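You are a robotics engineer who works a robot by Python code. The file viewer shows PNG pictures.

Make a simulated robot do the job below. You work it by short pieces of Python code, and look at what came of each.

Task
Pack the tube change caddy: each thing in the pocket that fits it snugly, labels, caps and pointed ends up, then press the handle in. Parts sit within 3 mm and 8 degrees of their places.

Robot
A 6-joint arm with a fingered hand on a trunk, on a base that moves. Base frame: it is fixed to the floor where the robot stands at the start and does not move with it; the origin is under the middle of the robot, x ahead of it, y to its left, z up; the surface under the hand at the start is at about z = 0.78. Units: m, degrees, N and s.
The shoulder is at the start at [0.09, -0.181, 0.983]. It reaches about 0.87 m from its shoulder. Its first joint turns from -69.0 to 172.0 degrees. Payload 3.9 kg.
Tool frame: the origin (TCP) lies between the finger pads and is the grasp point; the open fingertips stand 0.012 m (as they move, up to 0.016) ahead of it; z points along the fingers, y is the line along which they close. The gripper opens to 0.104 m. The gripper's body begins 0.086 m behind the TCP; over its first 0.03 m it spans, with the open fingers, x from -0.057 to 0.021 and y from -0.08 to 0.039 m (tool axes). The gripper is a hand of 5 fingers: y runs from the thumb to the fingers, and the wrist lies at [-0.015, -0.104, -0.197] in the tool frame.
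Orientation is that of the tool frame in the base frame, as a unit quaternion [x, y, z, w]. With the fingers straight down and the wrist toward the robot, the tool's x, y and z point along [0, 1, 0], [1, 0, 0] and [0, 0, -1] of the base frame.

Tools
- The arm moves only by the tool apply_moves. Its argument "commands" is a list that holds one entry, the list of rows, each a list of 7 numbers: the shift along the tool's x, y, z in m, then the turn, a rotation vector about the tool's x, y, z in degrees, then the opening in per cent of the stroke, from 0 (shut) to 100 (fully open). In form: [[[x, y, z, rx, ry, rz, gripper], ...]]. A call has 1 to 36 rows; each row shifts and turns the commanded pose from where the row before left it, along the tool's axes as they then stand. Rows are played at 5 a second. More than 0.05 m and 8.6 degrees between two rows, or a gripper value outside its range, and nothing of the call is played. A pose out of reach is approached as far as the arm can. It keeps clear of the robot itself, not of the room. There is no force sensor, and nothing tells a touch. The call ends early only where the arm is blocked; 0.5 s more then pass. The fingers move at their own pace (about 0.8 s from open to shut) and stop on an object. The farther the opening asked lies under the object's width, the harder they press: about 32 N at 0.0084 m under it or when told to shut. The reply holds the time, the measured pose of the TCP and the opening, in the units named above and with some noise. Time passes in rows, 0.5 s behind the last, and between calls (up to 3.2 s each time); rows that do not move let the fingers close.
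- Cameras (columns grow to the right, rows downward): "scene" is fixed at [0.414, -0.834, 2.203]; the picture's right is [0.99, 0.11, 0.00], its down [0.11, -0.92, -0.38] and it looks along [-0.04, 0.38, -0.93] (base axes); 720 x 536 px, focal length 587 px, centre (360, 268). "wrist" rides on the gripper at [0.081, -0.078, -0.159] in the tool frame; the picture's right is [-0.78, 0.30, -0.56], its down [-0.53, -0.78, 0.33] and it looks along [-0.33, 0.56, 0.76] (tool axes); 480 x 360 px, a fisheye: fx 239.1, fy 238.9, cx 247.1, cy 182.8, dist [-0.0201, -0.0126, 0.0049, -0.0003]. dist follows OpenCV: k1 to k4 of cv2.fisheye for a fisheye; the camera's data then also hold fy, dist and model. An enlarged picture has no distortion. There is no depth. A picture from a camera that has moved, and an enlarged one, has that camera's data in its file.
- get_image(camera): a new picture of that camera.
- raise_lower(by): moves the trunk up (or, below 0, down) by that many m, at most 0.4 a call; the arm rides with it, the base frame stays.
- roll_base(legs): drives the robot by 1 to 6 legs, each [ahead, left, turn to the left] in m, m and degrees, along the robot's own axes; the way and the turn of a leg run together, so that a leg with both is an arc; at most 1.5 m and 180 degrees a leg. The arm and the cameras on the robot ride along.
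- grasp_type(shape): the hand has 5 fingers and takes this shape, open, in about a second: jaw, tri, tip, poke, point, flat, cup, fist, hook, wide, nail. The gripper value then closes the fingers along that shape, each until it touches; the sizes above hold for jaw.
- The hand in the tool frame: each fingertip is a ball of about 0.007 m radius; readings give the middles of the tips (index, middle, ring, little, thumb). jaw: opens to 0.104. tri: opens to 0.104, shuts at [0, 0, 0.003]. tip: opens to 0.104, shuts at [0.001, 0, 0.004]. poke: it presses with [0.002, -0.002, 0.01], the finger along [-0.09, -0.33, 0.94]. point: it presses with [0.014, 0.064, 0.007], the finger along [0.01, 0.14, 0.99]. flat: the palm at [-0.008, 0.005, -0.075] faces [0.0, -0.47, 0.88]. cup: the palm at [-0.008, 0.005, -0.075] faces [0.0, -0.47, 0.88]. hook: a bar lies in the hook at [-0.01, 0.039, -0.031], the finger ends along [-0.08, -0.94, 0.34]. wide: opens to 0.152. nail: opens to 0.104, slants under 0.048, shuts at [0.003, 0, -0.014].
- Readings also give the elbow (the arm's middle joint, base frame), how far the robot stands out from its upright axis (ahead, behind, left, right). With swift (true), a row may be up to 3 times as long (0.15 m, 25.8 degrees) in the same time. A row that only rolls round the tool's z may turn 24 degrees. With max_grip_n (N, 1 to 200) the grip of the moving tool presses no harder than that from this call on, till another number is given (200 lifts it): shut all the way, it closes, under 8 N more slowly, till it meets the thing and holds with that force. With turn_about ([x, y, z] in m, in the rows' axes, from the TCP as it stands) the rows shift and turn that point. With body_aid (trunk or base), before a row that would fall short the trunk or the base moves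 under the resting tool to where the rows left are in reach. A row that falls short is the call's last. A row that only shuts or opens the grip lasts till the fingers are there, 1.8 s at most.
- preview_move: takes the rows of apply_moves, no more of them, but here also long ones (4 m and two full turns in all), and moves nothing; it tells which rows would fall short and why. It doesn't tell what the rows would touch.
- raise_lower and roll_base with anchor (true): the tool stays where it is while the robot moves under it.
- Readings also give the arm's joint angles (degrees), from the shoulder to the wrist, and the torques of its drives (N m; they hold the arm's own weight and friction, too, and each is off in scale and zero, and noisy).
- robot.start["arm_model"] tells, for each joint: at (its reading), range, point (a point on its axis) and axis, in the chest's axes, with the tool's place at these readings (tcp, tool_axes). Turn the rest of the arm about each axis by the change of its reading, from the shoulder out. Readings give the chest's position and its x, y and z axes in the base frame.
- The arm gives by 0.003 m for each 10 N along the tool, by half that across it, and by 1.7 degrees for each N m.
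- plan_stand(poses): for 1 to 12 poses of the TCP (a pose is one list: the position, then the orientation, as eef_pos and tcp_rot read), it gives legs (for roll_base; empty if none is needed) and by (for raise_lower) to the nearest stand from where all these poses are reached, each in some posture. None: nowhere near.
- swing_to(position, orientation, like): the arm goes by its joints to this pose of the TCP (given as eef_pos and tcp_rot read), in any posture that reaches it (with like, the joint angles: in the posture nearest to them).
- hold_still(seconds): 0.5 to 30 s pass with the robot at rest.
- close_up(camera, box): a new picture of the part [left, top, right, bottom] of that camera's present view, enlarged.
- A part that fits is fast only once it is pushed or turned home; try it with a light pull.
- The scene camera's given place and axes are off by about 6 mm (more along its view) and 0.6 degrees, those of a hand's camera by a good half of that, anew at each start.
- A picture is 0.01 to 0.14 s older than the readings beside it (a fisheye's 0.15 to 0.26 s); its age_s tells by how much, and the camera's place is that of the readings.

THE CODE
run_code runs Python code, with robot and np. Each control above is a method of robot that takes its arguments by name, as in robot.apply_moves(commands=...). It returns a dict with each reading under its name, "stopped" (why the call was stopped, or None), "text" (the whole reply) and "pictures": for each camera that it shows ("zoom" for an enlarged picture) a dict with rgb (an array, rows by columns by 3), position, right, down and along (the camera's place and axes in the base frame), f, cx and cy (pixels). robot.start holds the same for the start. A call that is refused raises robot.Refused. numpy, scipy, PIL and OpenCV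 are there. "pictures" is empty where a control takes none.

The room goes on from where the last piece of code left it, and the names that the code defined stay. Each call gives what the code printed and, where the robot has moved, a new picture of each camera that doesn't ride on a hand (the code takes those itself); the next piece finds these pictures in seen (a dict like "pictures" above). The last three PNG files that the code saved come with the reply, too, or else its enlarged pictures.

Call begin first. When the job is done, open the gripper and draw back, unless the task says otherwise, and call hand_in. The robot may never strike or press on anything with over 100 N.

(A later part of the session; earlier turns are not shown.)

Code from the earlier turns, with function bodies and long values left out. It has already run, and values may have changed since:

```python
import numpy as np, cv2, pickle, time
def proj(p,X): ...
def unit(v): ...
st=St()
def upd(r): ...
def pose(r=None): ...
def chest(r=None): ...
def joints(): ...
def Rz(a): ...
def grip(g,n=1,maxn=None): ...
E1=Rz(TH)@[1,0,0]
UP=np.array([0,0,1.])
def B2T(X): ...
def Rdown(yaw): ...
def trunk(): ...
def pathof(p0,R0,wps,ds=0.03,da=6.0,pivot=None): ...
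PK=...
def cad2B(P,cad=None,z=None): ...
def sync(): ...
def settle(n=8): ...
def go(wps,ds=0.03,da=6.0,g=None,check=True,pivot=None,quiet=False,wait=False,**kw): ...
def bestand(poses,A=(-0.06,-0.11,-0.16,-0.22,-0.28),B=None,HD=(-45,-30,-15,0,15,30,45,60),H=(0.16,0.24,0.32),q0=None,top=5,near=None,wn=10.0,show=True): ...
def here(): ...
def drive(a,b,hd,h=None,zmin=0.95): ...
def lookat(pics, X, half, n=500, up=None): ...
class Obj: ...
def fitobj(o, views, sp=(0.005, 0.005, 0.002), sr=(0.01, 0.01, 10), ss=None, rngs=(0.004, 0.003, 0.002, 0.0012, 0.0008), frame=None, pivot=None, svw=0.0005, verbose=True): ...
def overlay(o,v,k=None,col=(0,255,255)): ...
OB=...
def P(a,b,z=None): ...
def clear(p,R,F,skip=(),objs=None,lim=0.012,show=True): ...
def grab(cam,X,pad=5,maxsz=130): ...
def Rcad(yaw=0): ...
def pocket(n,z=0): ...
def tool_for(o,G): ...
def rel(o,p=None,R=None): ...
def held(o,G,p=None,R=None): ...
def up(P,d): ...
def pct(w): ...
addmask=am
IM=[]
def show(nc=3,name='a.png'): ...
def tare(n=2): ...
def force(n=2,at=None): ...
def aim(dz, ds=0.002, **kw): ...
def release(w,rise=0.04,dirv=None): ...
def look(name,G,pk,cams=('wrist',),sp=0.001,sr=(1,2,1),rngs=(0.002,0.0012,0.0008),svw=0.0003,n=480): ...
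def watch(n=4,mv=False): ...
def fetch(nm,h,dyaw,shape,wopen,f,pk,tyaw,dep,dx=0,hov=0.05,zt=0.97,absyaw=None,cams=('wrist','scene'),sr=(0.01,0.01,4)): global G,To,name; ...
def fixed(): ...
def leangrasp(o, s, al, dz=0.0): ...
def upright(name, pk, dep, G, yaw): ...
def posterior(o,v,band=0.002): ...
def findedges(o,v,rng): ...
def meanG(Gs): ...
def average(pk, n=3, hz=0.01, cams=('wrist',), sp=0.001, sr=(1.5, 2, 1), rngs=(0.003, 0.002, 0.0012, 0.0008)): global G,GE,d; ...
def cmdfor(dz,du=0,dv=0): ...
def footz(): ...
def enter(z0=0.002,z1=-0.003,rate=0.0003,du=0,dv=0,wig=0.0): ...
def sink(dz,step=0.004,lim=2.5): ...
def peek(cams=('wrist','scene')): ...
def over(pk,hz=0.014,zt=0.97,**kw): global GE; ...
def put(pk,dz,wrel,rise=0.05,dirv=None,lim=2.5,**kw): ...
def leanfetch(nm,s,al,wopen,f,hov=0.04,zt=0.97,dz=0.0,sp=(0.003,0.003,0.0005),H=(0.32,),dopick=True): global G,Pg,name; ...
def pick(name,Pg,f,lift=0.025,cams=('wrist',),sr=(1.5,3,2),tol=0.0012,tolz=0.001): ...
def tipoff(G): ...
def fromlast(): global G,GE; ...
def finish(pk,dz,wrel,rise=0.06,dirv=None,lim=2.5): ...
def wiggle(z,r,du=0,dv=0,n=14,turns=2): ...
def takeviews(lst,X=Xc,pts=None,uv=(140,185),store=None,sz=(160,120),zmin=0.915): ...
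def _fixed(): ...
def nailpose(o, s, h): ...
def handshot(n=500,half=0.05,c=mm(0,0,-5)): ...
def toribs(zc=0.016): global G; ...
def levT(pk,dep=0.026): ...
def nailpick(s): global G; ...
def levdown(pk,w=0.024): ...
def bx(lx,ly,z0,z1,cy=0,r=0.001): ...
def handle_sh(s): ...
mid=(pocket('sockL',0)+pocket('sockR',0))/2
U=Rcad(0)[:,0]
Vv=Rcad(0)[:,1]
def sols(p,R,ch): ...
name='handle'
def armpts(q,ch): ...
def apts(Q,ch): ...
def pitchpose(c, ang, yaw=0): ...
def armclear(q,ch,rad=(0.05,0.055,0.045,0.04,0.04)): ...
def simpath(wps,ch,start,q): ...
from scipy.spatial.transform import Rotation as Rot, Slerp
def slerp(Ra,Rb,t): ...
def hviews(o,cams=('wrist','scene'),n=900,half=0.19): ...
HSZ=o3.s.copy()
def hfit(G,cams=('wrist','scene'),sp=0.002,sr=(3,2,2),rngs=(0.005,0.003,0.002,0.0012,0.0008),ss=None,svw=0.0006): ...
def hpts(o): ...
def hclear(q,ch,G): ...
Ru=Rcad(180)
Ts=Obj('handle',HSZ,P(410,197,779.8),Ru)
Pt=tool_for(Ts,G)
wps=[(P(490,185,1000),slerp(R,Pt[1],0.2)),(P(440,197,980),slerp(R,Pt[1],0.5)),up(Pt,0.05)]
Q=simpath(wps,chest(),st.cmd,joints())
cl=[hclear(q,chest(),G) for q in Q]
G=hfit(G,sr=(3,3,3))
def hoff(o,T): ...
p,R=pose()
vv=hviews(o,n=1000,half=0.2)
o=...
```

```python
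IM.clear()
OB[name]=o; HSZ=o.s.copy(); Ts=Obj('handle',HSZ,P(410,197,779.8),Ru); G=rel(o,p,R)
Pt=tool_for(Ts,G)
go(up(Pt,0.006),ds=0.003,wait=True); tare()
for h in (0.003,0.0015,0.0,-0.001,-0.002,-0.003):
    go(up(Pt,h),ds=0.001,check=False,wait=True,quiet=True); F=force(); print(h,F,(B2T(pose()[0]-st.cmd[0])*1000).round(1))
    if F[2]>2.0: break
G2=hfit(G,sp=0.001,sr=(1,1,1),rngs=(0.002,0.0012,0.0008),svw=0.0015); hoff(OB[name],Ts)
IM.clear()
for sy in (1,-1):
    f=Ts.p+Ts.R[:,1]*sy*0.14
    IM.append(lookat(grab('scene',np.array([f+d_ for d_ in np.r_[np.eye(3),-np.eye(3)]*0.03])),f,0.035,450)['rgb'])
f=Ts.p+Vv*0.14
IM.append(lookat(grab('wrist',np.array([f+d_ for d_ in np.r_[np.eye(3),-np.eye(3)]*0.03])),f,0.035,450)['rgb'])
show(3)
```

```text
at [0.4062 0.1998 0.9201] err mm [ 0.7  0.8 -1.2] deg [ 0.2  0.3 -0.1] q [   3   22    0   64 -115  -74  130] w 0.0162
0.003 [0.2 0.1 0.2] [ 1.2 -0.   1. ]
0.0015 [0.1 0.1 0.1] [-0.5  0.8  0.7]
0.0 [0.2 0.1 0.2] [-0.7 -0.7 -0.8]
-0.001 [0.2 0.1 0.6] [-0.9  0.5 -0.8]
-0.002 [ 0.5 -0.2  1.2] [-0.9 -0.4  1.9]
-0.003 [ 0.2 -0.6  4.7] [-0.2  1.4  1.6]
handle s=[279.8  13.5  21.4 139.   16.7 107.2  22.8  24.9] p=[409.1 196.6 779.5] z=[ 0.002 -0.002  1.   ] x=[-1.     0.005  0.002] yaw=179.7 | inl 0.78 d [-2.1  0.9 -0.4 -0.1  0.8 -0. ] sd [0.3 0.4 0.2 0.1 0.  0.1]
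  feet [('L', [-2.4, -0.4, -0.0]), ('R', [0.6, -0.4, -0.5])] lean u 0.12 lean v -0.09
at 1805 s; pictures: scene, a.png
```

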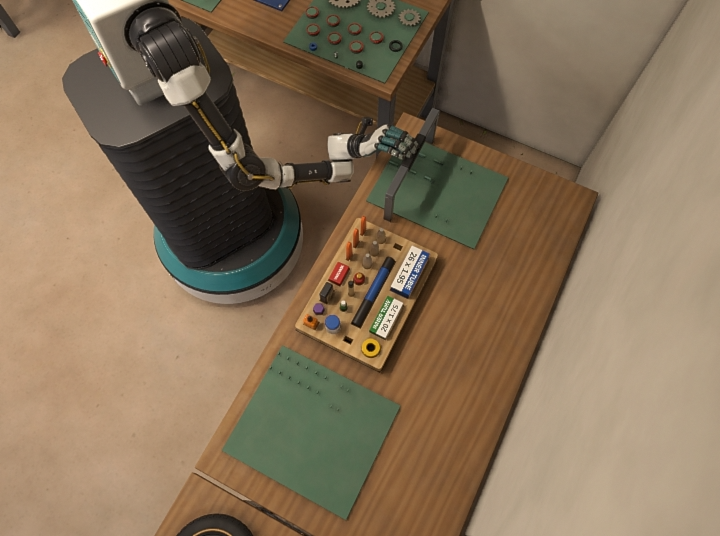

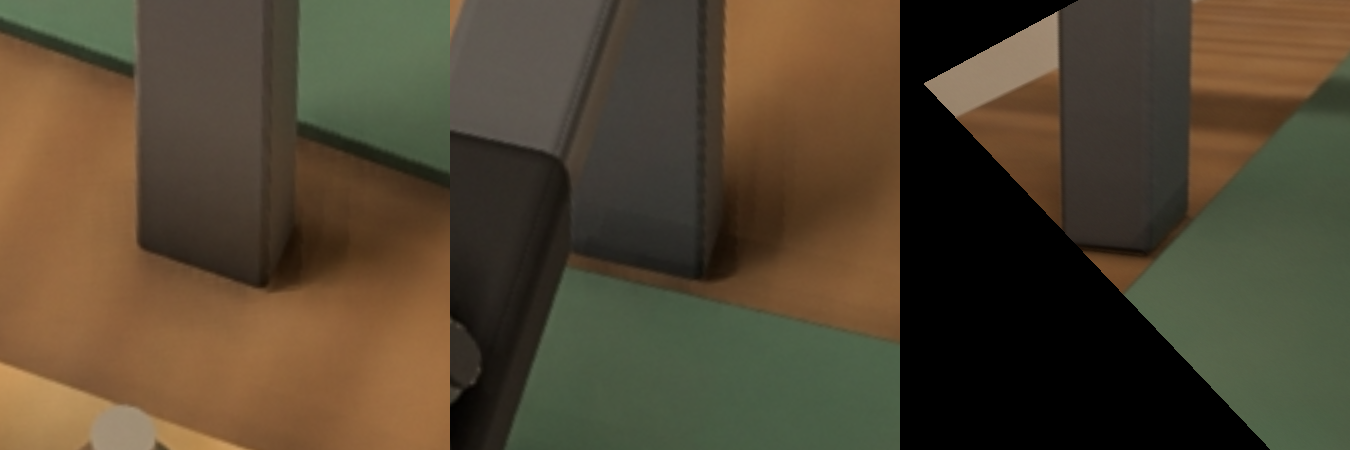

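```python
IM.clear()
go(up(Pt,-0.0022),ds=0.001,check=False,wait=True,quiet=True); print(force())
grip(0,2,4); settle(); print(force(),st.last['gripper_width'])
for w in (0.023,0.027,0.032):
    grip(pct(w),2); settle(); print(w,force(),st.last['gripper_width'])
grip(pct(0.045),2); upd(robot.hold_still(seconds=1.0))
o=OB[name]; vv=hviews(o); o=fitobj(o,vv,sp=(0.002,0.002,0.0005),sr=(2,2,2),rngs=(0.004,0.002,0.0012,0.0008),svw=0.0015); hoff(o,Ts); OB[name]=o
IM.extend(overlay(o,v,k) for k,v in enumerate(vv)); show(2)
```

```text
[ 0.2 -0.4  1.8]
[0.3 1.2 3.6] 0.0171
0.023 [0.5 0.3 0.5] 0.0234
0.027 [-0.  -0.1  1.4] 0.028
0.032 [0.2 0.1 2.1] 0.0319
handle s=[279.8  13.5  21.4 139.   16.7 107.2  22.8  24.9] p=[408.9 196.2 779.7] z=[-0.001 -0.002  1.   ] x=[-1.     0.004 -0.001] yaw=179.7 | inl 0.76 d [-0.2 -0.3  0.1  0.  -0.2  0. ] sd [0.3 0.3 0.3 0.  0.1 0. ]
  feet [('L', [-2.6, -0.8, 0.1]), ('R', [0.4, -0.8, -0.4])] lean u -0.04 lean v -0.1
at 1819 s; pictures: scene, a.png
```

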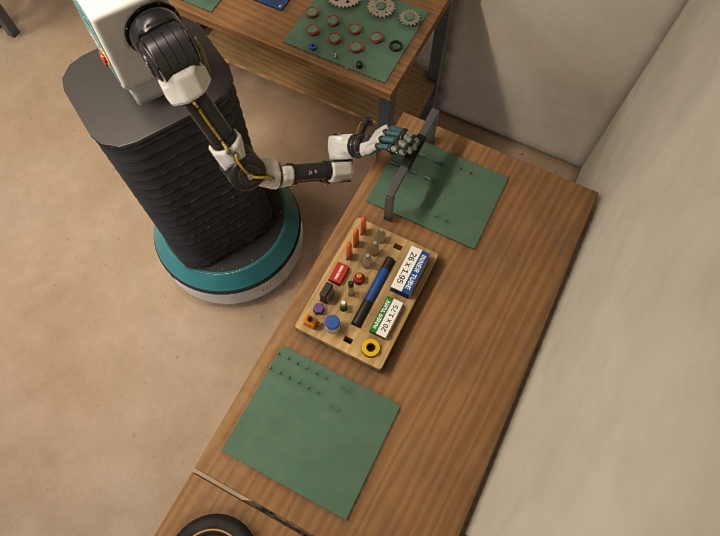

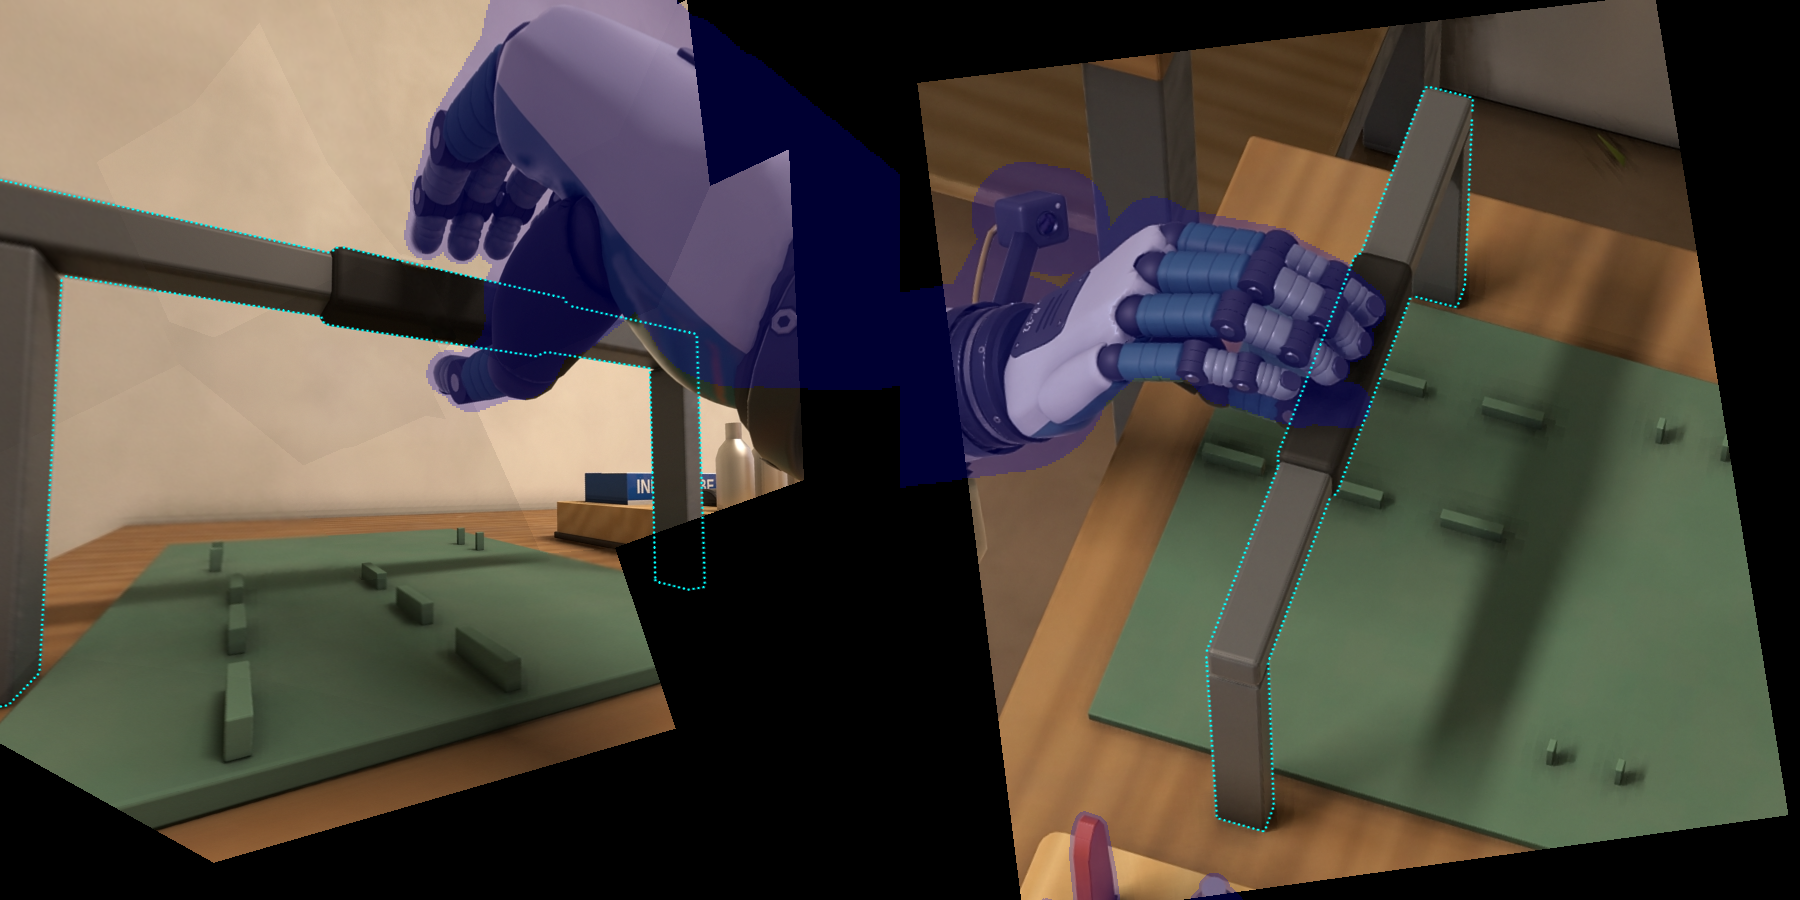

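```python
IM.clear()
p,R=st.cmd; Rd=Rdown(-0.5)
wps=[(p-E1*0.035,R),(p-E1*0.07+UP*0.01,R),(P(325,197,990),slerp(R,Rd,0.15)),(P(370,197,1010),slerp(R,Rd,0.6)),(P(405,197,1010),Rd)]
Q=simpath(wps,chest(),st.cmd,joints())
F_=np.array(st.last['fingertips']); cs=[]
for p_,R_ in pathof(*st.cmd,wps,0.02,5.0):
    c=clear(p_,R_,F_,lim=0.05,show=False); cs.append(c[0] if c else None)
print(cs)
Hp=hpts(OB[name]); 
def armh(q,ch):
    X=apts(q,ch)[0]; pts=np.array([a_+t*(b_-a_) for a_,b_ in ((X[2],X[3]),(X[3],X[4]),(X[4],X[5]),(X[5],X[6])) for t in np.linspace(0,1,8)])
    return round((np.linalg.norm(pts[:,None]-hpts(OB['handle'])[None],axis=2).min()-0.062)*1000)
print(min(armh(q,chest()) for q in Q))
```

```text
min clear (49, 'table') min margin 7.1 max step 9.4 end [  22.   42.  108.   11. -108.   58.] err 0.0
[(11.0, 'handle', 'th3'), (22.6, 'handle', 'th3'), (36.3, 'handle', 'th3'), None, None, None, None, None, None, None, None, None, None, None, None, None, None, None, None, None, None, None, None]
126
at 1819 s; pictures: none, as the robot has not moved
```

```python
go(wps[:2],ds=0.008,wait=True); go(wps[2],ds=0.02,da=5,wait=True)
upd(robot.raise_lower(by=0.32-trunk())); sync(); print(here(),B2T(pose()[0]))
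wps=[(P(370,197,1030),slerp(R,Rd,0.6)),(P(405,197,1000),Rd)]
Q=simpath(wps,chest(),st.cmd,joints()); print(min(armh(q,chest()) for q in Q))
go(wps,ds=0.02,da=5,wait=True)
o=OB[name]; vv=hviews(o); o=fitobj(o,vv,sp=(0.002,0.002,0.0005),sr=(0.01,0.01,1),rngs=(0.004,0.002,0.0012,0.0008),svw=0.001); hoff(o,Ts); OB[name]=o; print(o.sh)
IM.extend(overlay(o,v,k) for k,v in enumerate(vv)); show(2)
```

```text
at [0.334  0.1971 0.9232] err mm [-1.5 -1.8  0.1] deg [ 0.2  0.3 -0.3] q [  -5   17    0   76 -118  -76  123] w 0.0442
at [0.3233 0.1967 0.9904] err mm [-1.7 -0.3  0.4] deg [-0.  -0.1  0.2] q [-10  16   0 100 -99 -65  99] w 0.0442
(np.float64(-0.2501720407593546), np.float64(0.05463076076991614), 59.9, 0.32) [0.324  0.1966 1.0716]
min clear (219, 'L3') min margin 20.4 max step 8.2 end [ 14.  36. 100.   4. -95.  59.] err 0.0
192
at [0.4043 0.1981 1.0006] err mm [-0.7  1.1  0.6] deg [ 0.2 -0.   0. ] q [ 14  35   0 101   4 -95  59] w 0.0442
handle s=[279.8  13.5  21.4 139.   16.7 107.2  22.8  24.9] p=[407.3 195.4 779.1] z=[-0.001 -0.002  1.   ] x=[-1.     0.003 -0.001] yaw=179.8 | inl 0.88 d [-1.6 -0.8 -0.6  0.   0.   0.1] sd [0.4 0.4 0.2 0.  0.  0. ]
  feet [('L', [-4.4, -1.7, -0.4]), ('R', [-1.1, -1.6, -0.9])] lean u -0.04 lean v -0.1
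[[0.0001 0.0001]
 [0.0006 0.0004]]
at 1831 s; pictures: scene, a.png
```

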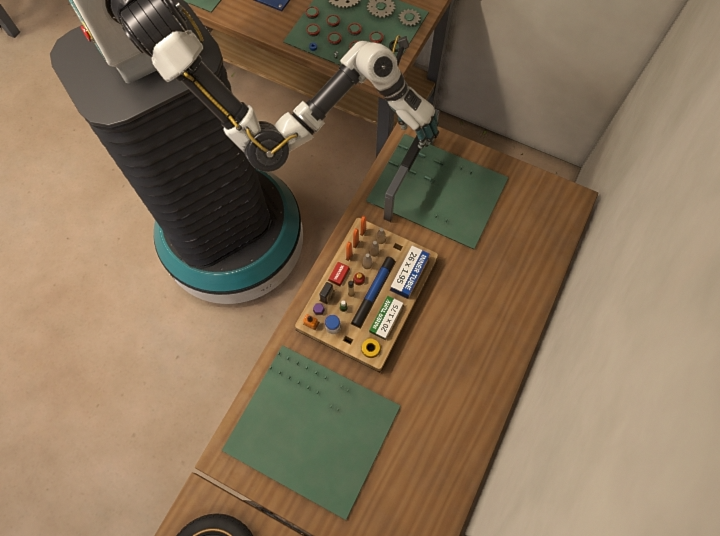

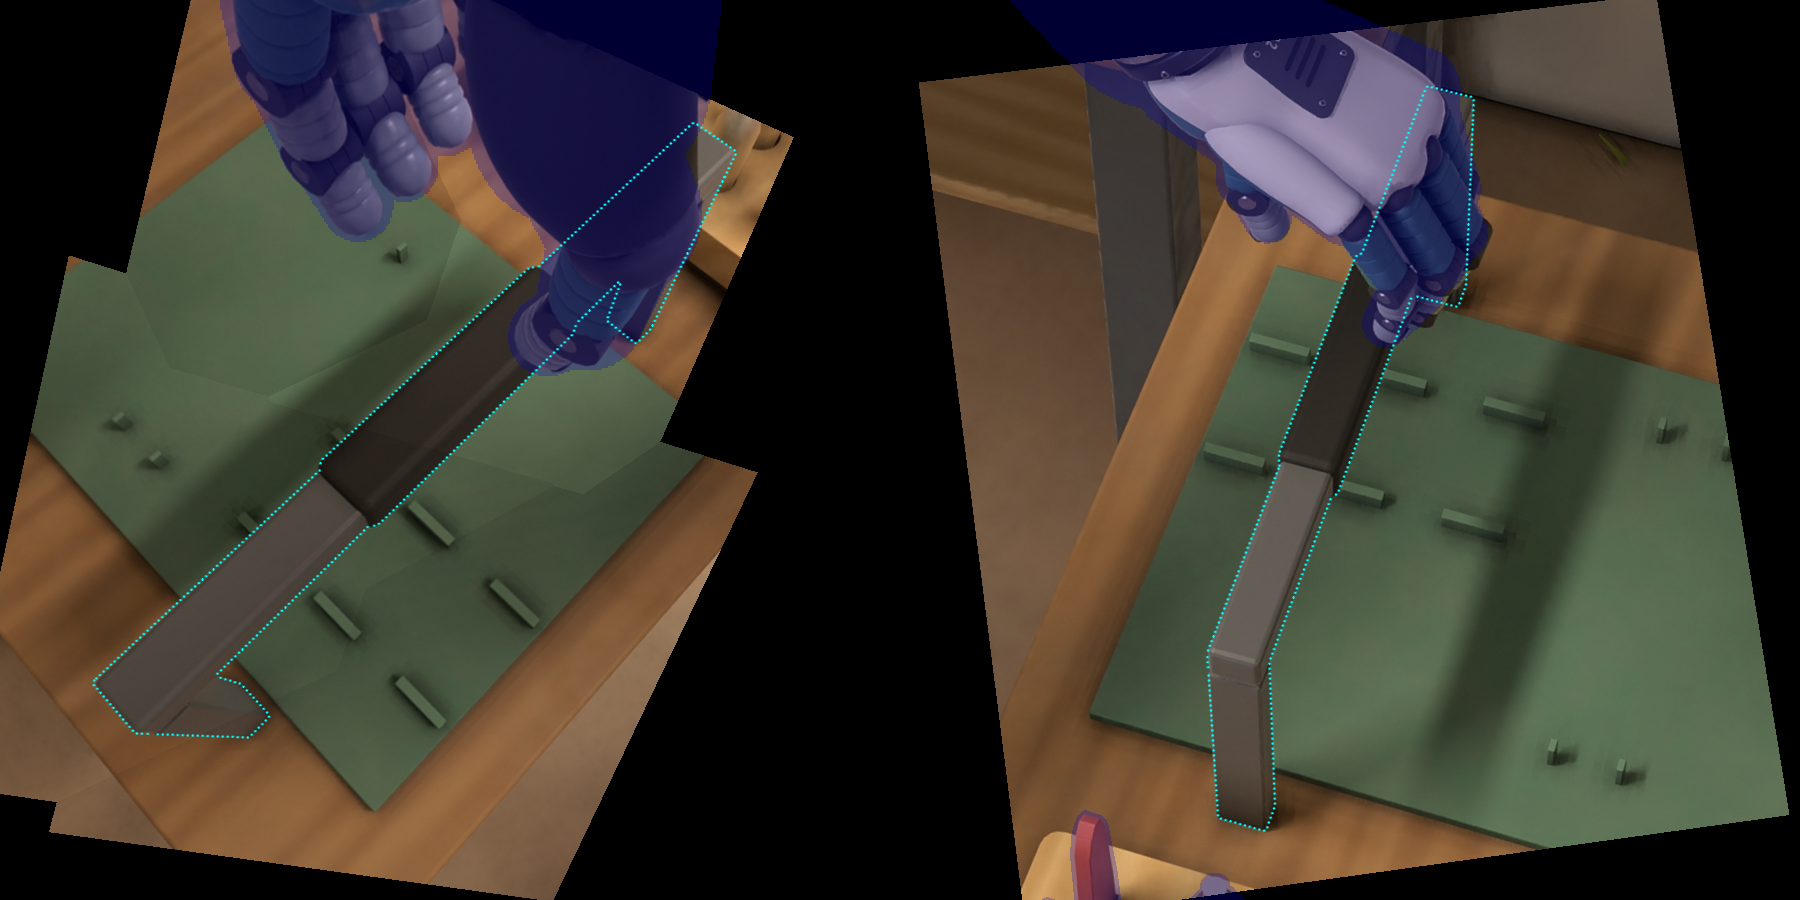

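```python
IM.clear()
o=OB[name]; gc=o.p+o.R[:,2]*(HSZ[3]-HSZ[4]/2); Rg=Rdown(2.5); Pg=(np.r_[gc[:2],0.9112]+Rg[:,0]*0.002+Rg[:,1]*0.0005,Rg)
print(clear(*Pg,np.array(st.last['fingertips']),lim=0.02))
go(up(Pg,0.03),ds=0.015,g=pct(0.046),wait=True)
vv=hviews(o); o=fitobj(o,vv,sp=(0.002,0.002,0.0005),sr=(0.01,0.01,1),rngs=(0.003,0.002,0.0012,0.0008),svw=0.001); OB[name]=o
gc=o.p+o.R[:,2]*(HSZ[3]-HSZ[4]/2); Pg=(np.r_[gc[:2],0.9112]+Rg[:,0]*0.002+Rg[:,1]*0.0005,Rg)
go(Pg,ds=0.005,wait=True); tare()
grip(pct(0.034),2); settle(); print(force())
G=rel(OB[name]); grip(0,1,5); settle(); print(force(),st.last['gripper_width'],(np.array(st.last['fingertips'])*1000).round(1).tolist())
grip(0,2,20); settle(); print(force(),st.last['gripper_width'],(np.array(st.last['fingertips'])*1000).round(1).tolist())
go(up(st.cmd,0.015),ds=0.004,wait=True); print(force())
G=hfit(G,sr=(3,3,3),svw=0.001); print(G[0]*1000,G[1].round(3)); hoff(OB[name],Ts); show(2)
```

```text
clear: [(9.8, 'handle', 'th3')]
[(9.8, 'handle', 'th3')]
at [0.4064 0.1968 0.9402] err mm [-1.2 -0.4 -1. ] deg [-0.1 -0.2 -0.1] q [ 10  33   0  96   1 -85  58] w 0.0455
handle s=[279.8  13.5  21.4 139.   16.7 107.2  22.8  24.9] p=[407.4 196.  778.8] z=[-0.001 -0.002  1.   ] x=[-1.     0.004 -0.001] yaw=179.8 | inl 0.91 d [ 0.2  0.6 -0.3  0.   0.  -0. ] sd [0.3 0.3 0.2 0.  0.  0. ]
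at [0.4083 0.1982 0.9115] err mm [0.6 0.4 0.3] deg [-0.1 -0.2 -0.1] q [  9  30   0  91  -1 -80  58] w 0.0455
[-0.1  0.  -0. ]
[-0.2  0.   0.1] 0.0214 [[6.1, 17.7, 2.8], [-11.1, 18.1, 3.6], [-27.6, 17.1, 0.6], [-42.6, 15.8, -13.2], [-0.2, -19.3, 3.2]]
[ 0.2 -0.2 -0.2] 0.0194 [[5.5, 17.7, 3.5], [-10.8, 17.4, 3.9], [-27.2, 15.4, 0.0], [-43.3, 15.5, -11.7], [0.4, -18.4, 2.0]]
at [0.4088 0.1979 0.9258] err mm [ 1.   0.1 -0.4] deg [-0.3 -0.2 -0.1] q [ 10  32   0  93   0 -82  58] w 0.0188
[-0.3 -0.  -1.6]
handle s=[279.8  13.5  21.4 139.   16.7 107.2  22.8  24.9] p=[408.6 197.2 794.6] z=[-0.006  0.005  1.   ] x=[-0.999  0.054 -0.006] yaw=176.9 | inl 0.90 d [ 2.3  0.2 -1.5 -0.3 -0.2  2.9] sd [0.4 0.4 0.4 0.1 0.1 0. ]
[ -0.9703  -0.1575 131.1418] [[ 0.097 -0.995  0.001]
 [-0.995 -0.097 -0.002]
 [ 0.002 -0.001 -1.   ]]
  feet [('L', [4.0, 0.1, 14.1]), ('R', [-6.9, 0.3, 15.4])] lean u -0.35 lean v 0.28
at 1846 s; pictures: scene, a.png
```

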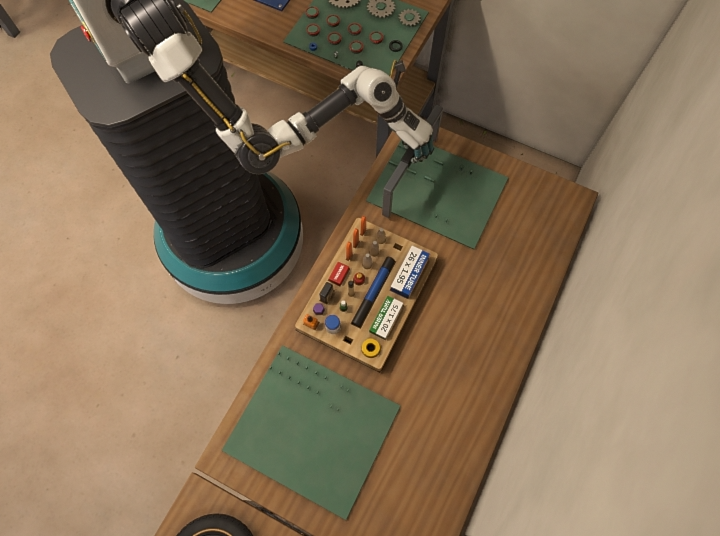

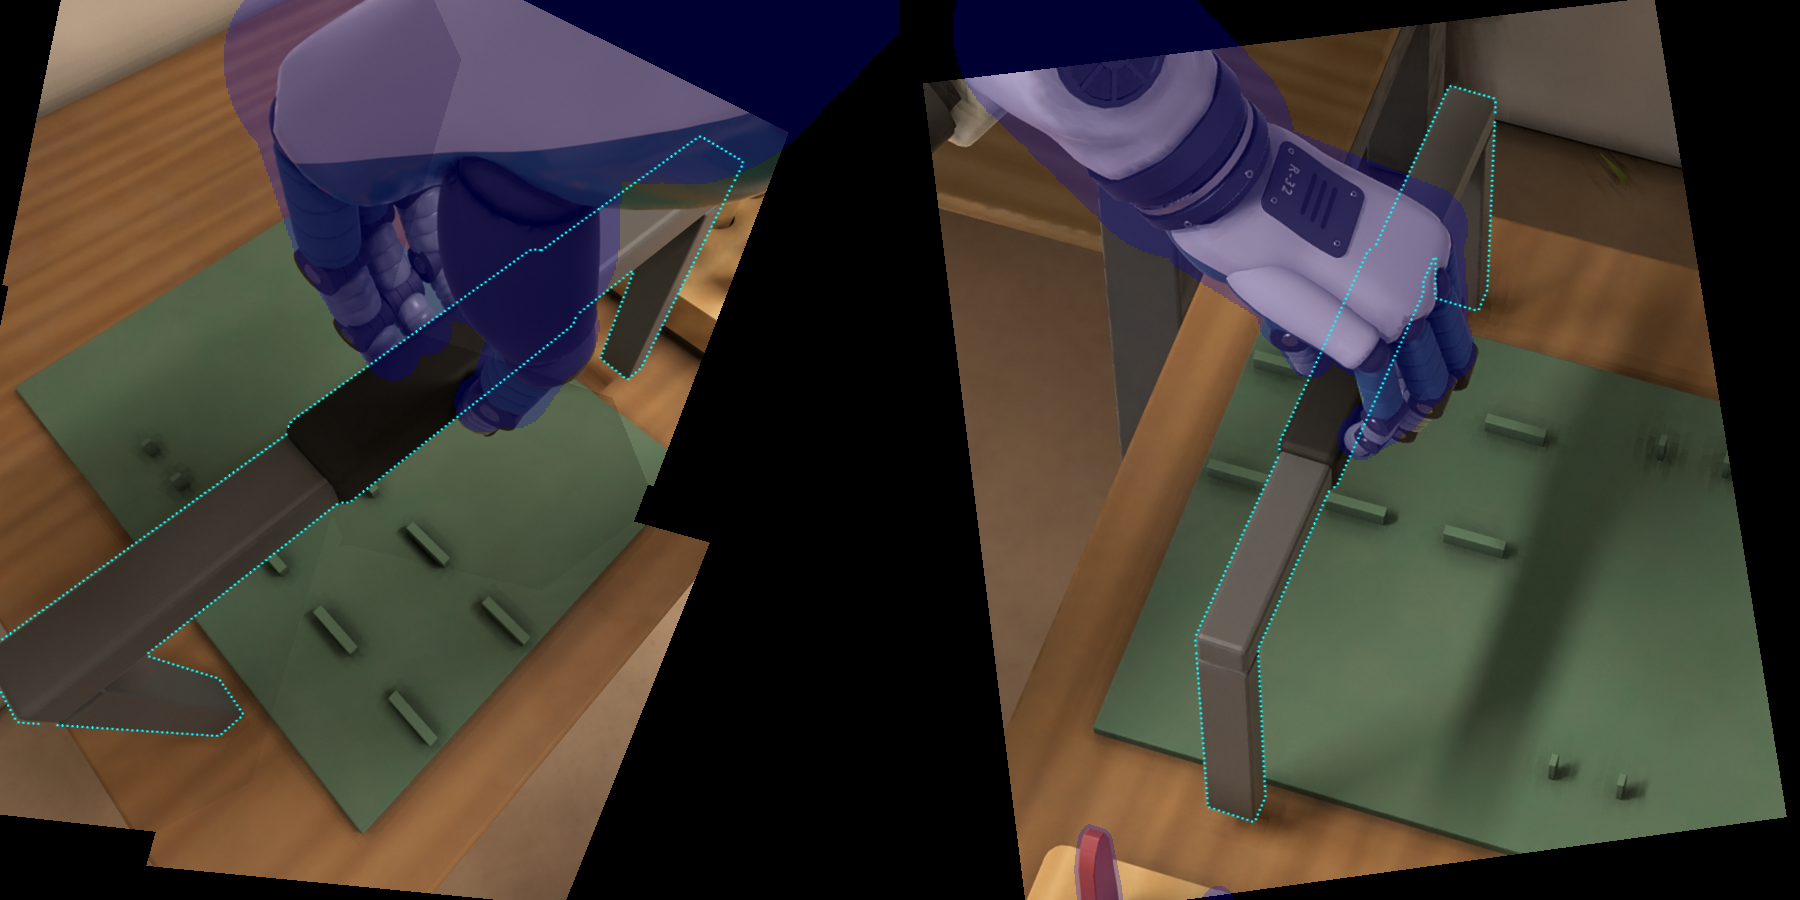

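```python
IM.clear()
To=Obj('handle',HSZ,mid-UP*0.0265,Rcad(180)); Pp=tool_for(To,G); print((B2T(Pp[0])*1000).round(1))
hi=(np.r_[Pp[0][:2],1.055],Pp[1])
r=bestand([hi,Pp,(Pp[0]+Vv*0.12+UP*0.02,Pp[1]),(Pp[0]-Vv*0.12+UP*0.02,Pp[1])],H=(0.32,),A=(-0.15,-0.2,-0.25,-0.3),HD=range(-30,61,10),top=8)
p,R=st.cmd
wps=[(np.r_[p[:2],0.97],R),(P(470,197,1055),Pp[1])]
Q=simpath(wps,chest(),st.cmd,joints()); print(min(hclear(q,chest(),G) for q in Q))
go(wps,ds=0.015,da=3,wait=True); print(st.last['gripper_width'])
```

```text
[ 470.9 -164.5  919.6]
(-0.25, -0.03, 30.0, 0.32) 28.6 [ 34.  31.  84.  17. -85.  19.] [ 19.  43.  73.  32. -61.  16.]
(-0.2, 0.09, 20.0, 0.32) 27.4 [ 30.  36.  89.  27. -84.  13.] [ 22.  45.  70.  41. -60.   1.]
(-0.2, 0.03, 20.0, 0.32) 27.3 [ 34.  26.  90.  17. -88.  13.] [ 22.  38.  76.  32. -64.   7.]
(-0.25, -0.15, 40.0, 0.32) 26.0 [ 32.  30.  88.  10. -88.  29.] [  9.  45.  85.  25. -64.  35.]
(-0.2, 0.09, 10.0, 0.32) 23.4 [ 43.  18.  78.  15. -84.   1.] [ 39.  28.  57.  29. -63. -11.]
(-0.15, 0.09, 10.0, 0.32) 23.2 [ 34.  21.  94.  18. -90.   6.] [ 25.  33.  76.  33. -67.  -2.]
(-0.25, -0.09, 30.0, 0.32) 23.1 [ 39.  22.  81.   7. -86.  19.] [ 23.  36.  75.  22. -65.  18.]
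(-0.15, 0.03, 20.0, 0.32) 23.1 [ 24.  29. 104.  20. -92.  19.] [  7.  45.  91.  35. -63.  18.]
min clear (207, 'L3') min margin 22.9 max step 3.9 end [ 24.  42.  91.  13. -92.  49.] err 0.0
(63, 'coA', 860)
at [0.4699 0.1973 1.0546] err mm [-0.1  0.3 -0.4] deg [-0.1  0.1 -0.2] q [ 24  42   0  92  12 -93  49] w 0.0186
0.0186
at 1850 s; pictures: scene
```

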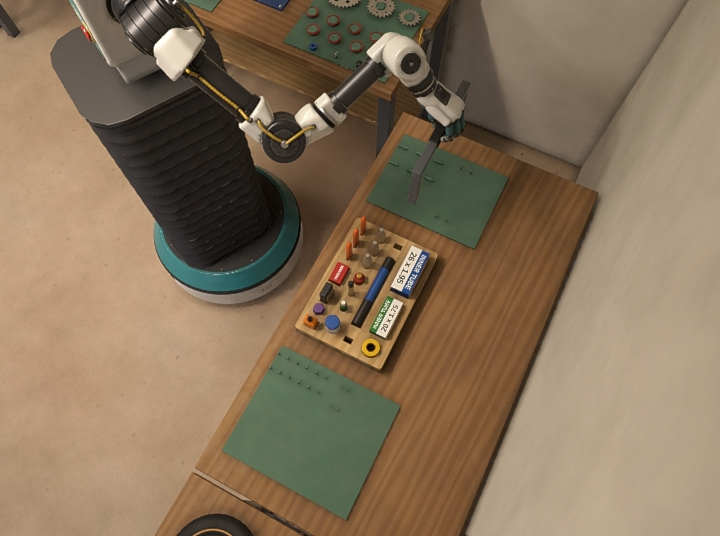

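```python
IM.clear()
go(up(st.cmd,0.01),wait=True)
drive(-0.25,-0.03,30,zmin=1.04)
hi=(np.r_[Pp[0][:2],1.06],Pp[1]); go(hi,ds=0.02,da=4,wait=True)
G=hfit(G,sr=(2,2,2),svw=0.001); Pp=tool_for(To,G); IM.clear()
go([(np.r_[Pp[0][:2],1.03],Pp[1]),up(Pp,0.0265+0.02)],ds=0.012,wait=True); print(st.last['gripper_width'])
G=hfit(G,sr=(2,2,2),svw=0.001); print(G[0]*1000,G[1].round(3)); hoff(OB[name],To); print(OB[name].sh); show(2)
```

```text
at [0.4699 0.1969 1.0655] err mm [-0.1 -0.1  0.5] deg [-0.1  0.1 -0.2] q [ 26  42   0  92  12 -94  49] w 0.0186
base [-0.25  -0.025 31.1  ] trunk 0.319 tcp [ 0.4496 -0.2509  1.0673]
at [ 0.4705 -0.1649  1.0604] err mm [-0.4 -0.4  0.4] deg [ 0.2 -0.1  0.1] q [ 32  35   0  88  19 -86  22] w 0.0177
handle s=[279.8  13.5  21.4 139.   16.7 107.2  22.8  24.9] p=[ 471.  -168.   928.3] z=[0.002 0.012 1.   ] x=[-1.     0.017  0.002] yaw=179.0 | inl 0.82 d [-1.5  1.5  1.   0.2 -0.9  0.2] sd [0.3 0.4 0.4 0.1 0.1 0. ]
at [ 0.4691 -0.1637  0.9672] err mm [-0.2 -0.5  0.1] deg [ 0.3 -0.  -0.1] q [ 25  32   0  82  17 -73  22] w 0.0177
0.0177
handle s=[279.8  13.5  21.4 139.   16.7 107.2  22.8  24.9] p=[ 469.5 -164.   834.8] z=[ 0.002 -0.006  1.   ] x=[-1.     0.014  0.002] yaw=179.2 | inl 0.90 d [ 0.3  0.1  0.2 -0.   0.2 -0.1] sd [0.4 0.4 0.4 0.1 0.1 0. ]
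[  0.6858  -1.1135 132.3201] [[ 0.097 -0.995  0.   ]
 [-0.995 -0.097 -0.014]
 [ 0.014  0.001 -1.   ]]
  feet [('L', [-0.6, 0.6, 47.2]), ('R', [-0.2, 0.6, 45.5])] lean u 0.1 lean v -0.36
[[-0.0002  0.    ]
 [-0.0003  0.0003]]
at 1863 s; pictures: scene, a.png
```

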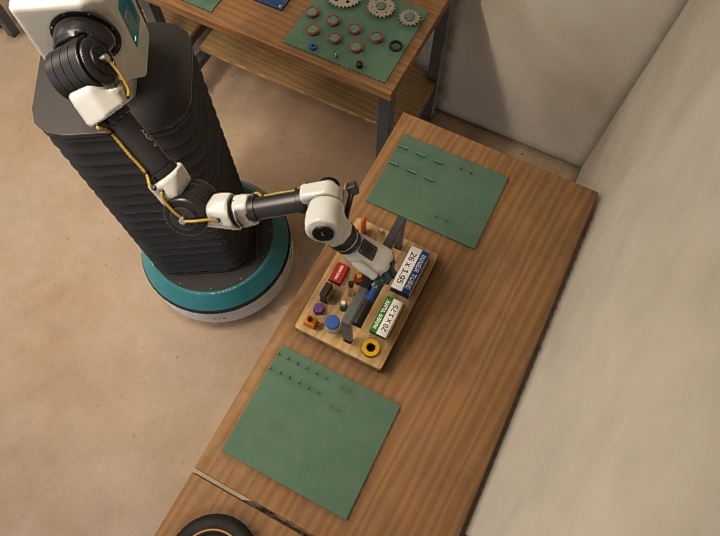

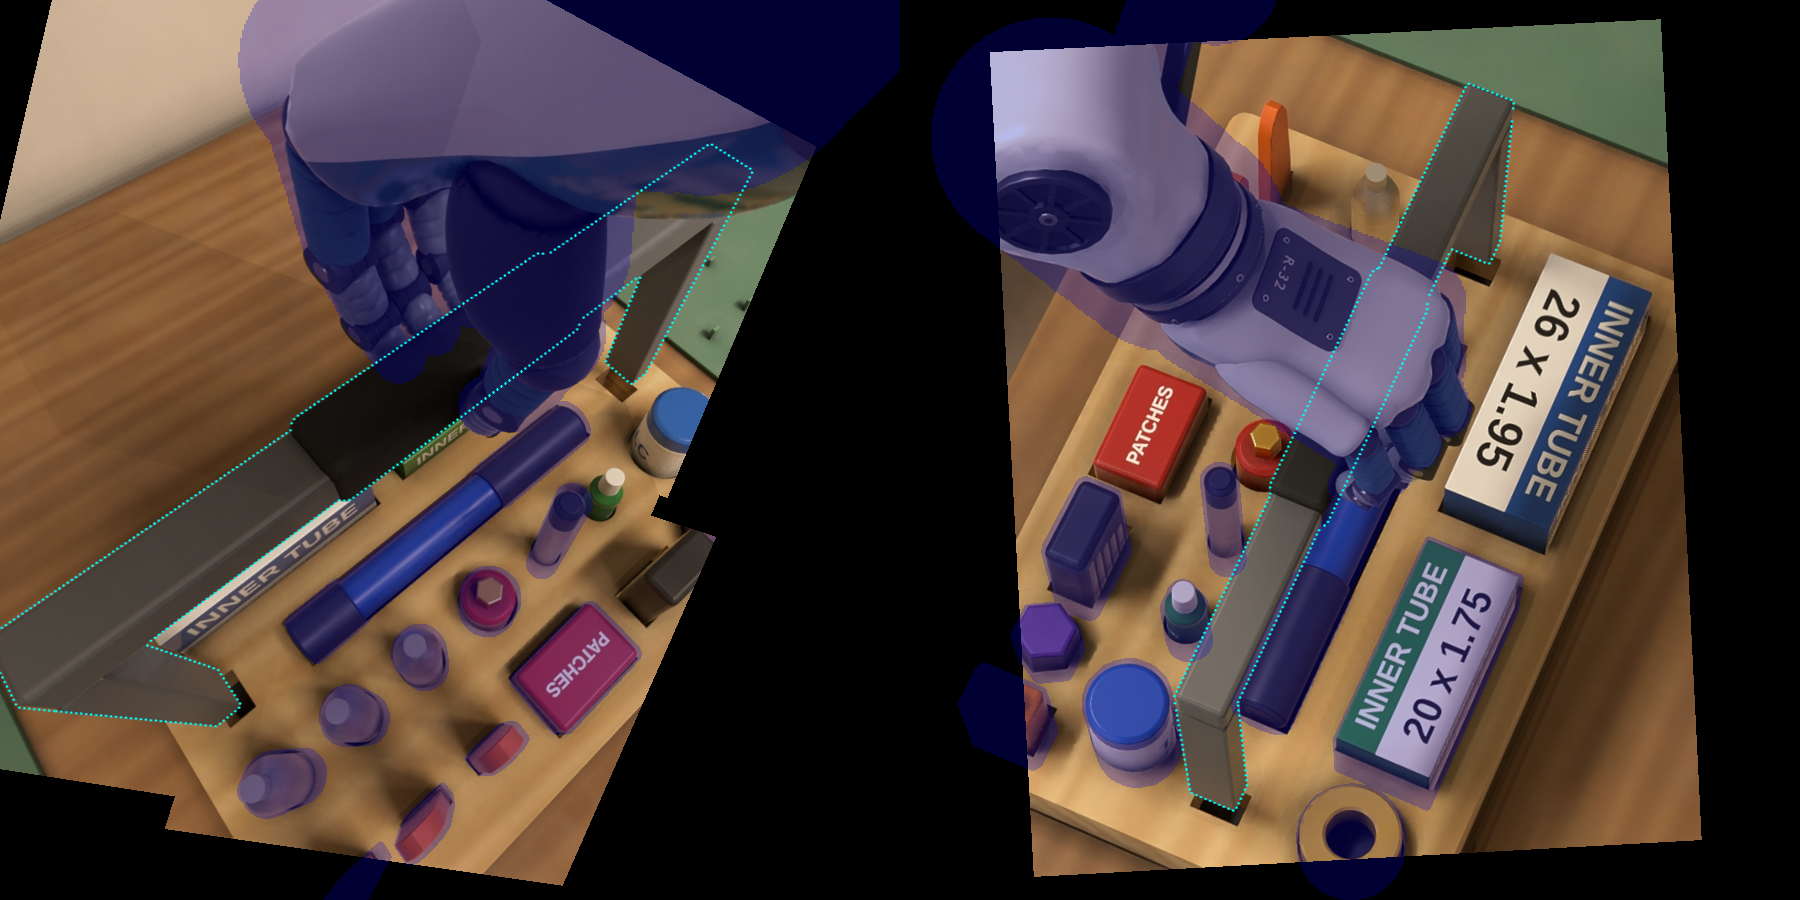

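```python
def sockrect(n):
    u,v,lu,lv=PK[n][1]; return cad2B(np.array([[u+su*lu/2,v+sv*lv/2] for su,sv in((-1,-1),(1,-1),(1,1),(-1,1))]))
def footviews(o=None,half=0.024,n=450,draw=True):
    out=[]
    for cam in ('wrist','scene'):
        for sk in ('sockL','sockR'):
            c=pocket(sk,0.005); S=grab(cam,np.array([c+d_ for d_ in np.r_[np.eye(3),-np.eye(3)]*(half+0.004)])); v=lookat(S,c,half,n); v['sk']=sk; v['cam']=cam; out.append(v)
            im=v['rgb'].copy()
            im=np.clip(255*(im/255.)**0.7,0,255).astype(np.uint8)
            if draw:
                for x,y in proj(v,sockrect(sk)): cv2.drawMarker(im,(int(round(x)),int(round(y))),(255,0,255),cv2.MARKER_CROSS,9,1)
                if o is not None:
                    for sy in (1,-1):
                        f=np.array([o.p+o.R@[sx*o.s[2]/2,sy*o.s[0]/2+sv*o.s[1]/2,0] for sx in(-1,1) for sv in(-1,1)])
                        for x,y in proj(v,f): cv2.drawMarker(im,(int(round(x)),int(round(y))),(0,255,255),cv2.MARKER_TILTED_CROSS,7,1)
            IM.append(im)
    return out
IM.clear()
Pp=tool_for(To,G); go(up(Pp,0.0265+0.006),ds=0.005,wait=True)
G=hfit(G,sp=0.001,sr=(1,1,1),rngs=(0.002,0.0012,0.0008),svw=0.001); hoff(OB[name],To); IM.clear()
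FV=footviews(OB[name]); show(4)
```

```text
at [ 0.4694 -0.1632  0.9535] err mm [0.1 0.3 0.2] deg [-0.   0.1  0. ] q [ 24  31   0  80  16 -71  22] w 0.0177
handle s=[279.8  13.5  21.4 139.   16.7 107.2  22.8  24.9] p=[ 469.3 -165.1  823.2] z=[ 0.002 -0.001  1.   ] x=[-1.     0.014  0.002] yaw=179.2 | inl 0.56 d [-0.8 -0.6 -2.   0.   0.1 -0.1] sd [0.4 0.5 0.4 0.1 0.1 0. ]
  feet [('L', [-0.8, -0.5, 34.8]), ('R', [-0.5, -0.5, 34.7])] lean u 0.11 lean v -0.03
at 1866 s; pictures: scene, a.png
```

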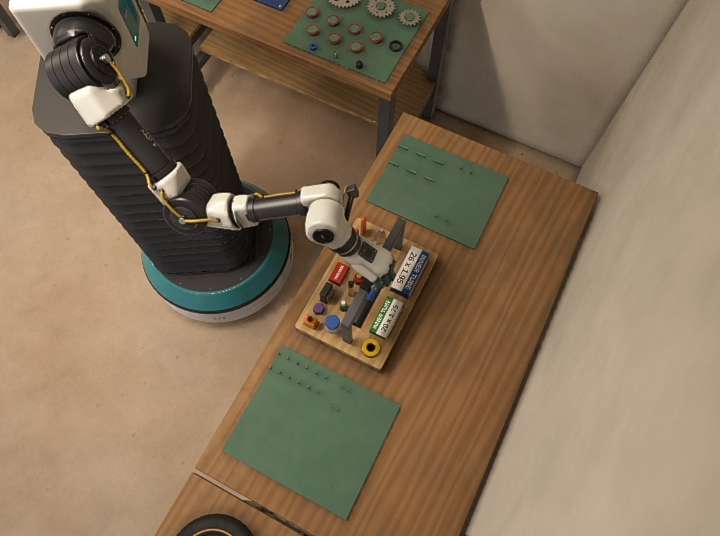

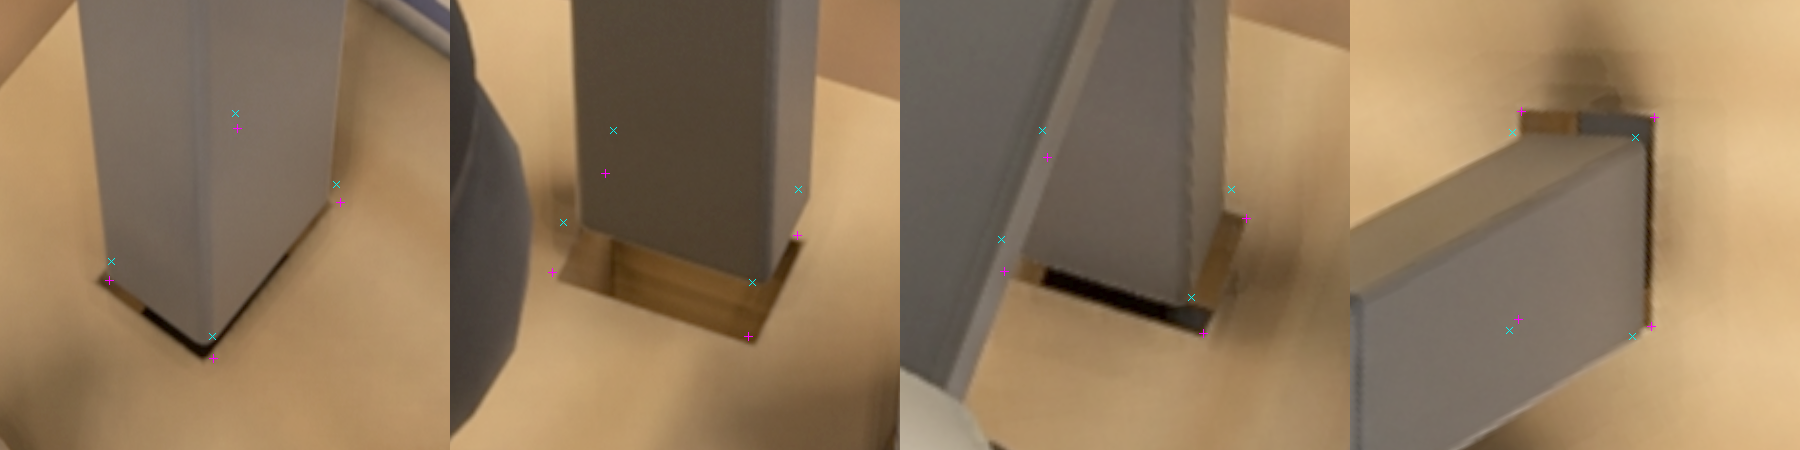

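```python
from scipy.ndimage import map_coordinates as mc, gaussian_filter as gf
def sockshift(v,o,rng=22):
    g=np.log(gf(v['rgb'].astype(float).mean(2),1.5)+8); C=proj(v,sockrect(v['sk'])); cen=C.mean(0)
    m=np.zeros(g.shape,np.uint8)
    for V in o.parts(): cv2.fillConvexPoly(m,cv2.convexHull(proj(v,V).astype(np.int32)),1)
    if 'mask' in v and v['mask'] is not None: pass
    sh=np.zeros(2)
    for rg,grow in ((rng,9),(6,7),(4,7)):
        M=cv2.dilate(m,np.ones((2*grow+1,2*grow+1),np.uint8)); A=[];b=[];W=[]
        for i in range(4):
            a_,b_=C[i],C[(i+1)%4]; t=unit(b_-a_); nn=np.array([t[1],-t[0]]); nn*=np.sign(nn@((a_+b_)/2-cen))
            for s_ in np.linspace(0.08,0.92,18):
                x=a_+s_*(b_-a_)
                if M[int(np.clip(x[1],0,449)),int(np.clip(x[0],0,449))]: continue
                ts=np.arange(-rg,rg+.01,0.5); X=x+sh+ts[:,None]*nn
                pr=np.exp(mc(g,[X[:,1],X[:,0]],order=1,mode='nearest')); dg=np.gradient(pr); k=np.argmax(dg)
                if k in(0,len(ts)-1): continue
                A.append(nn); b.append(ts[k]+nn@sh); W.append(min(dg[k],3))
        A=np.array(A); b=np.array(b); W=np.array(W); w=W.copy()
        for it in range(8):
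            sh=np.linalg.solve(A.T@(A*w[:,None])+1e-2*np.eye(2),A.T@(w*b)); r_=b-A@sh; w=W/(1+(r_/1.5)**2)
    return sh,len(b),np.median(np.abs(r_))
def regview(v,o):
    sh,k,e=sockshift(v,o); w=dict(v); w['cx']=v['cx']+sh[0]; w['cy']=v['cy']+sh[1]; return w,sh,k,e
print(FV[0].keys())
RV=[]
for v in FV:
    w,sh,k,e=regview(v,OB[name]); print(v['cam'],v['sk'],sh.round(1),k,round(e,2)); RV.append(addmask(w))
o=fitobj(OB[name],RV,sp=(0.002,0.002,0.003),sr=(0.3,0.5,0.5),ss=(0.0003,0.001,0.001,1e-5,1e-5,1e-5,1e-5,1e-5),rngs=(0.002,0.0012,0.0008,0.0006),svw=0.0001,pivot=OB[name].p); hoff(o,To); print(o.sh)
def drawfeet(RV,o):
    for k,v in enumerate(RV):
        im=overlay(o,v,k); im=np.clip(255*(im/255.)**0.7,0,255).astype(np.uint8)
        for x,y in proj(v,sockrect(v['sk'])): cv2.drawMarker(im,(int(round(x)),int(round(y))),(255,0,255),cv2.MARKER_CROSS,9,1)
        IM.append(im)
IM.clear(); drawfeet(RV,o); show(4)
```

```text
dict_keys(['rgb', 'position', 'right', 'down', 'along', 'f', 'cx', 'cy', 'cam', 'sk'])
wrist sockL [-9.5  4.3] 36 0.5
wrist sockR [6.3 8.9] 37 0.1
scene sockL [0.1 3.9] 34 0.5
scene sockR [ 0.3 -2.1] 36 0.07
handle s=[280.   13.8  21.4 139.   16.7 107.2  22.8  24.9] p=[ 468.6 -166.2  822.3] z=[ 0.005 -0.001  1.   ] x=[-1.     0.013  0.005] yaw=179.3 | inl 0.09 d [-0.6 -1.1 -0.9  0.1  0.2  0.1] sd [0.1 0.1 0.2 0.1 0.1 0. ]
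  feet [('L', [-1.6, -1.6, 34.0]), ('R', [-0.9, -1.6, 33.7])] lean u 0.31 lean v -0.08
[[-0.     -0.0001]
 [ 0.      0.    ]
 [-0.      0.    ]
 [ 0.     -0.    ]]
at 1866 s; pictures: a.png
```

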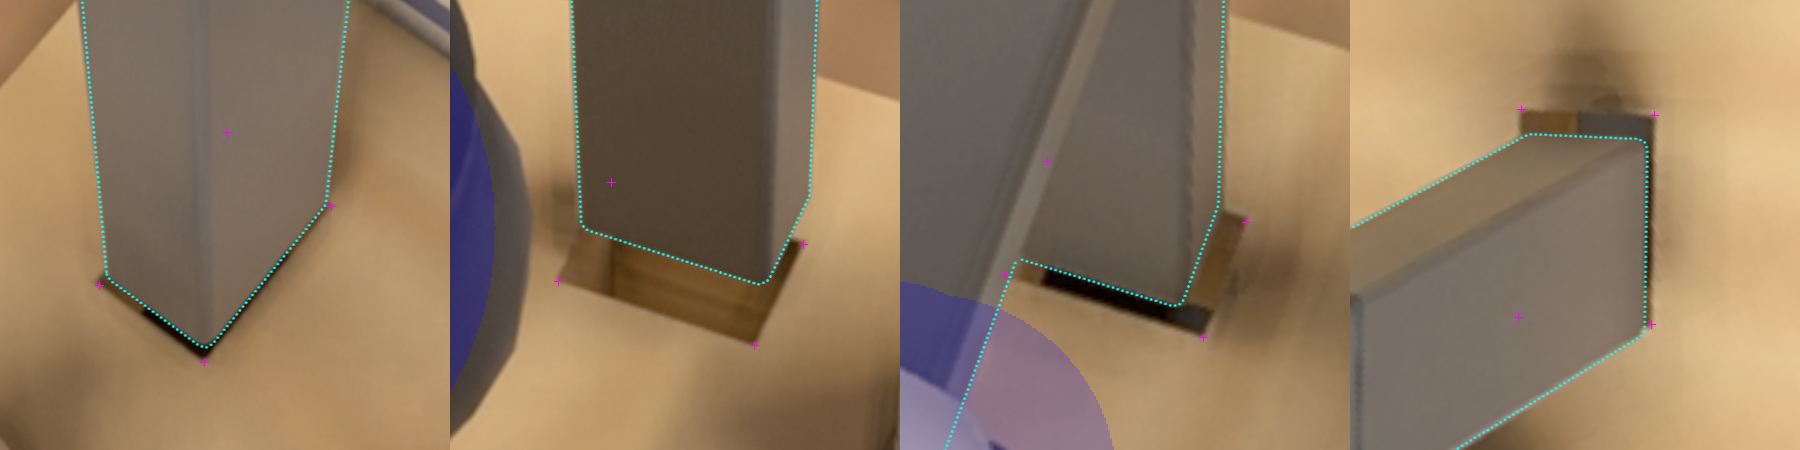

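```python
HSZ=o.s.copy(); HSZ[0]=0.2799; To=Obj('handle',HSZ,mid-UP*0.0265,Rcad(180)); o.s=HSZ.copy(); OB[name]=o
GC=rel(o,*st.cmd)
def footlook(GC,draw=True,sp=(0.0015,0.0015,0.002),sr=(0.3,0.4,0.4)):
    settle(); o=held(OB[name],G) if False else Obj('handle',HSZ,st.cmd[0]-st.cmd[1]@GC[1].T@GC[0],st.cmd[1]@GC[1].T)
    n0=len(IM); FV=footviews(draw=False); del IM[n0:]; RV=[]
    for v in FV:
        w,sh,k,e=regview(v,o); print('   ',v['cam'],v['sk'],sh.round(1),k,round(e,2),end=''); RV.append(addmask(w))
    print()
    o=fitobj(o,RV,sp=sp,sr=sr,rngs=(0.002,0.0012,0.0008,0.0006),svw=0.0001,pivot=o.p,verbose=False); hoff(o,To); OB[name]=o
    if draw: drawfeet(RV,o)
    return rel(o,*st.cmd)
def hpose(z,du=0,dv=0,yaw=0,roll=0):
    T=Obj('handle',HSZ,mid+UP*z+U*du+Vv*dv,Rz(yaw)@Rot.from_rotvec(U*np.radians(roll)).as_matrix()@Rcad(180)); return tool_for(T,GC)
IM.clear(); Gs=[]
for i in range(3):
    go(hpose(0.0045-0.0005*i),ds=0.002,check=False,wait=True,quiet=True); Gs.append(footlook(GC)); GC=meanG(Gs)
show(4)
```

```text
wrist sockL [-9.2  5.3] 36 0.5    wrist sockR [4.5 6.4] 36 0.08    scene sockL [0.  3.7] 34 0.41    scene sockR [ 0.2 -1.9] 35 0.42
  feet [('L', [-1.0, 0.5, 31.3]), ('R', [0.6, 0.5, 30.1])] lean u -0.11 lean v -0.24
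    wrist sockL [ 0.6 -0.8] 36 0.5    wrist sockR [-3.5 -5.3] 36 0.03    scene sockL [0.2 3.9] 33 0.45    scene sockR [ 0.  -1.9] 36 0.5
  feet [('L', [0.7, -0.5, 30.8]), ('R', [-0.1, -0.5, 31.0])] lean u -0.27 lean v 0.04
    wrist sockL [10.1  5.6] 28 0.4    wrist sockR [  4.6 -11.7] 36 0.06    scene sockL [13.8  8.4] 28 0.62    scene sockR [ 0.6 -2.1] 36 0.49
  feet [('L', [-1.5, -1.2, 29.8]), ('R', [-1.4, -1.2, 31.6])] lean u 1.18 lean v 0.38
at 1872 s; pictures: scene, a.png
```

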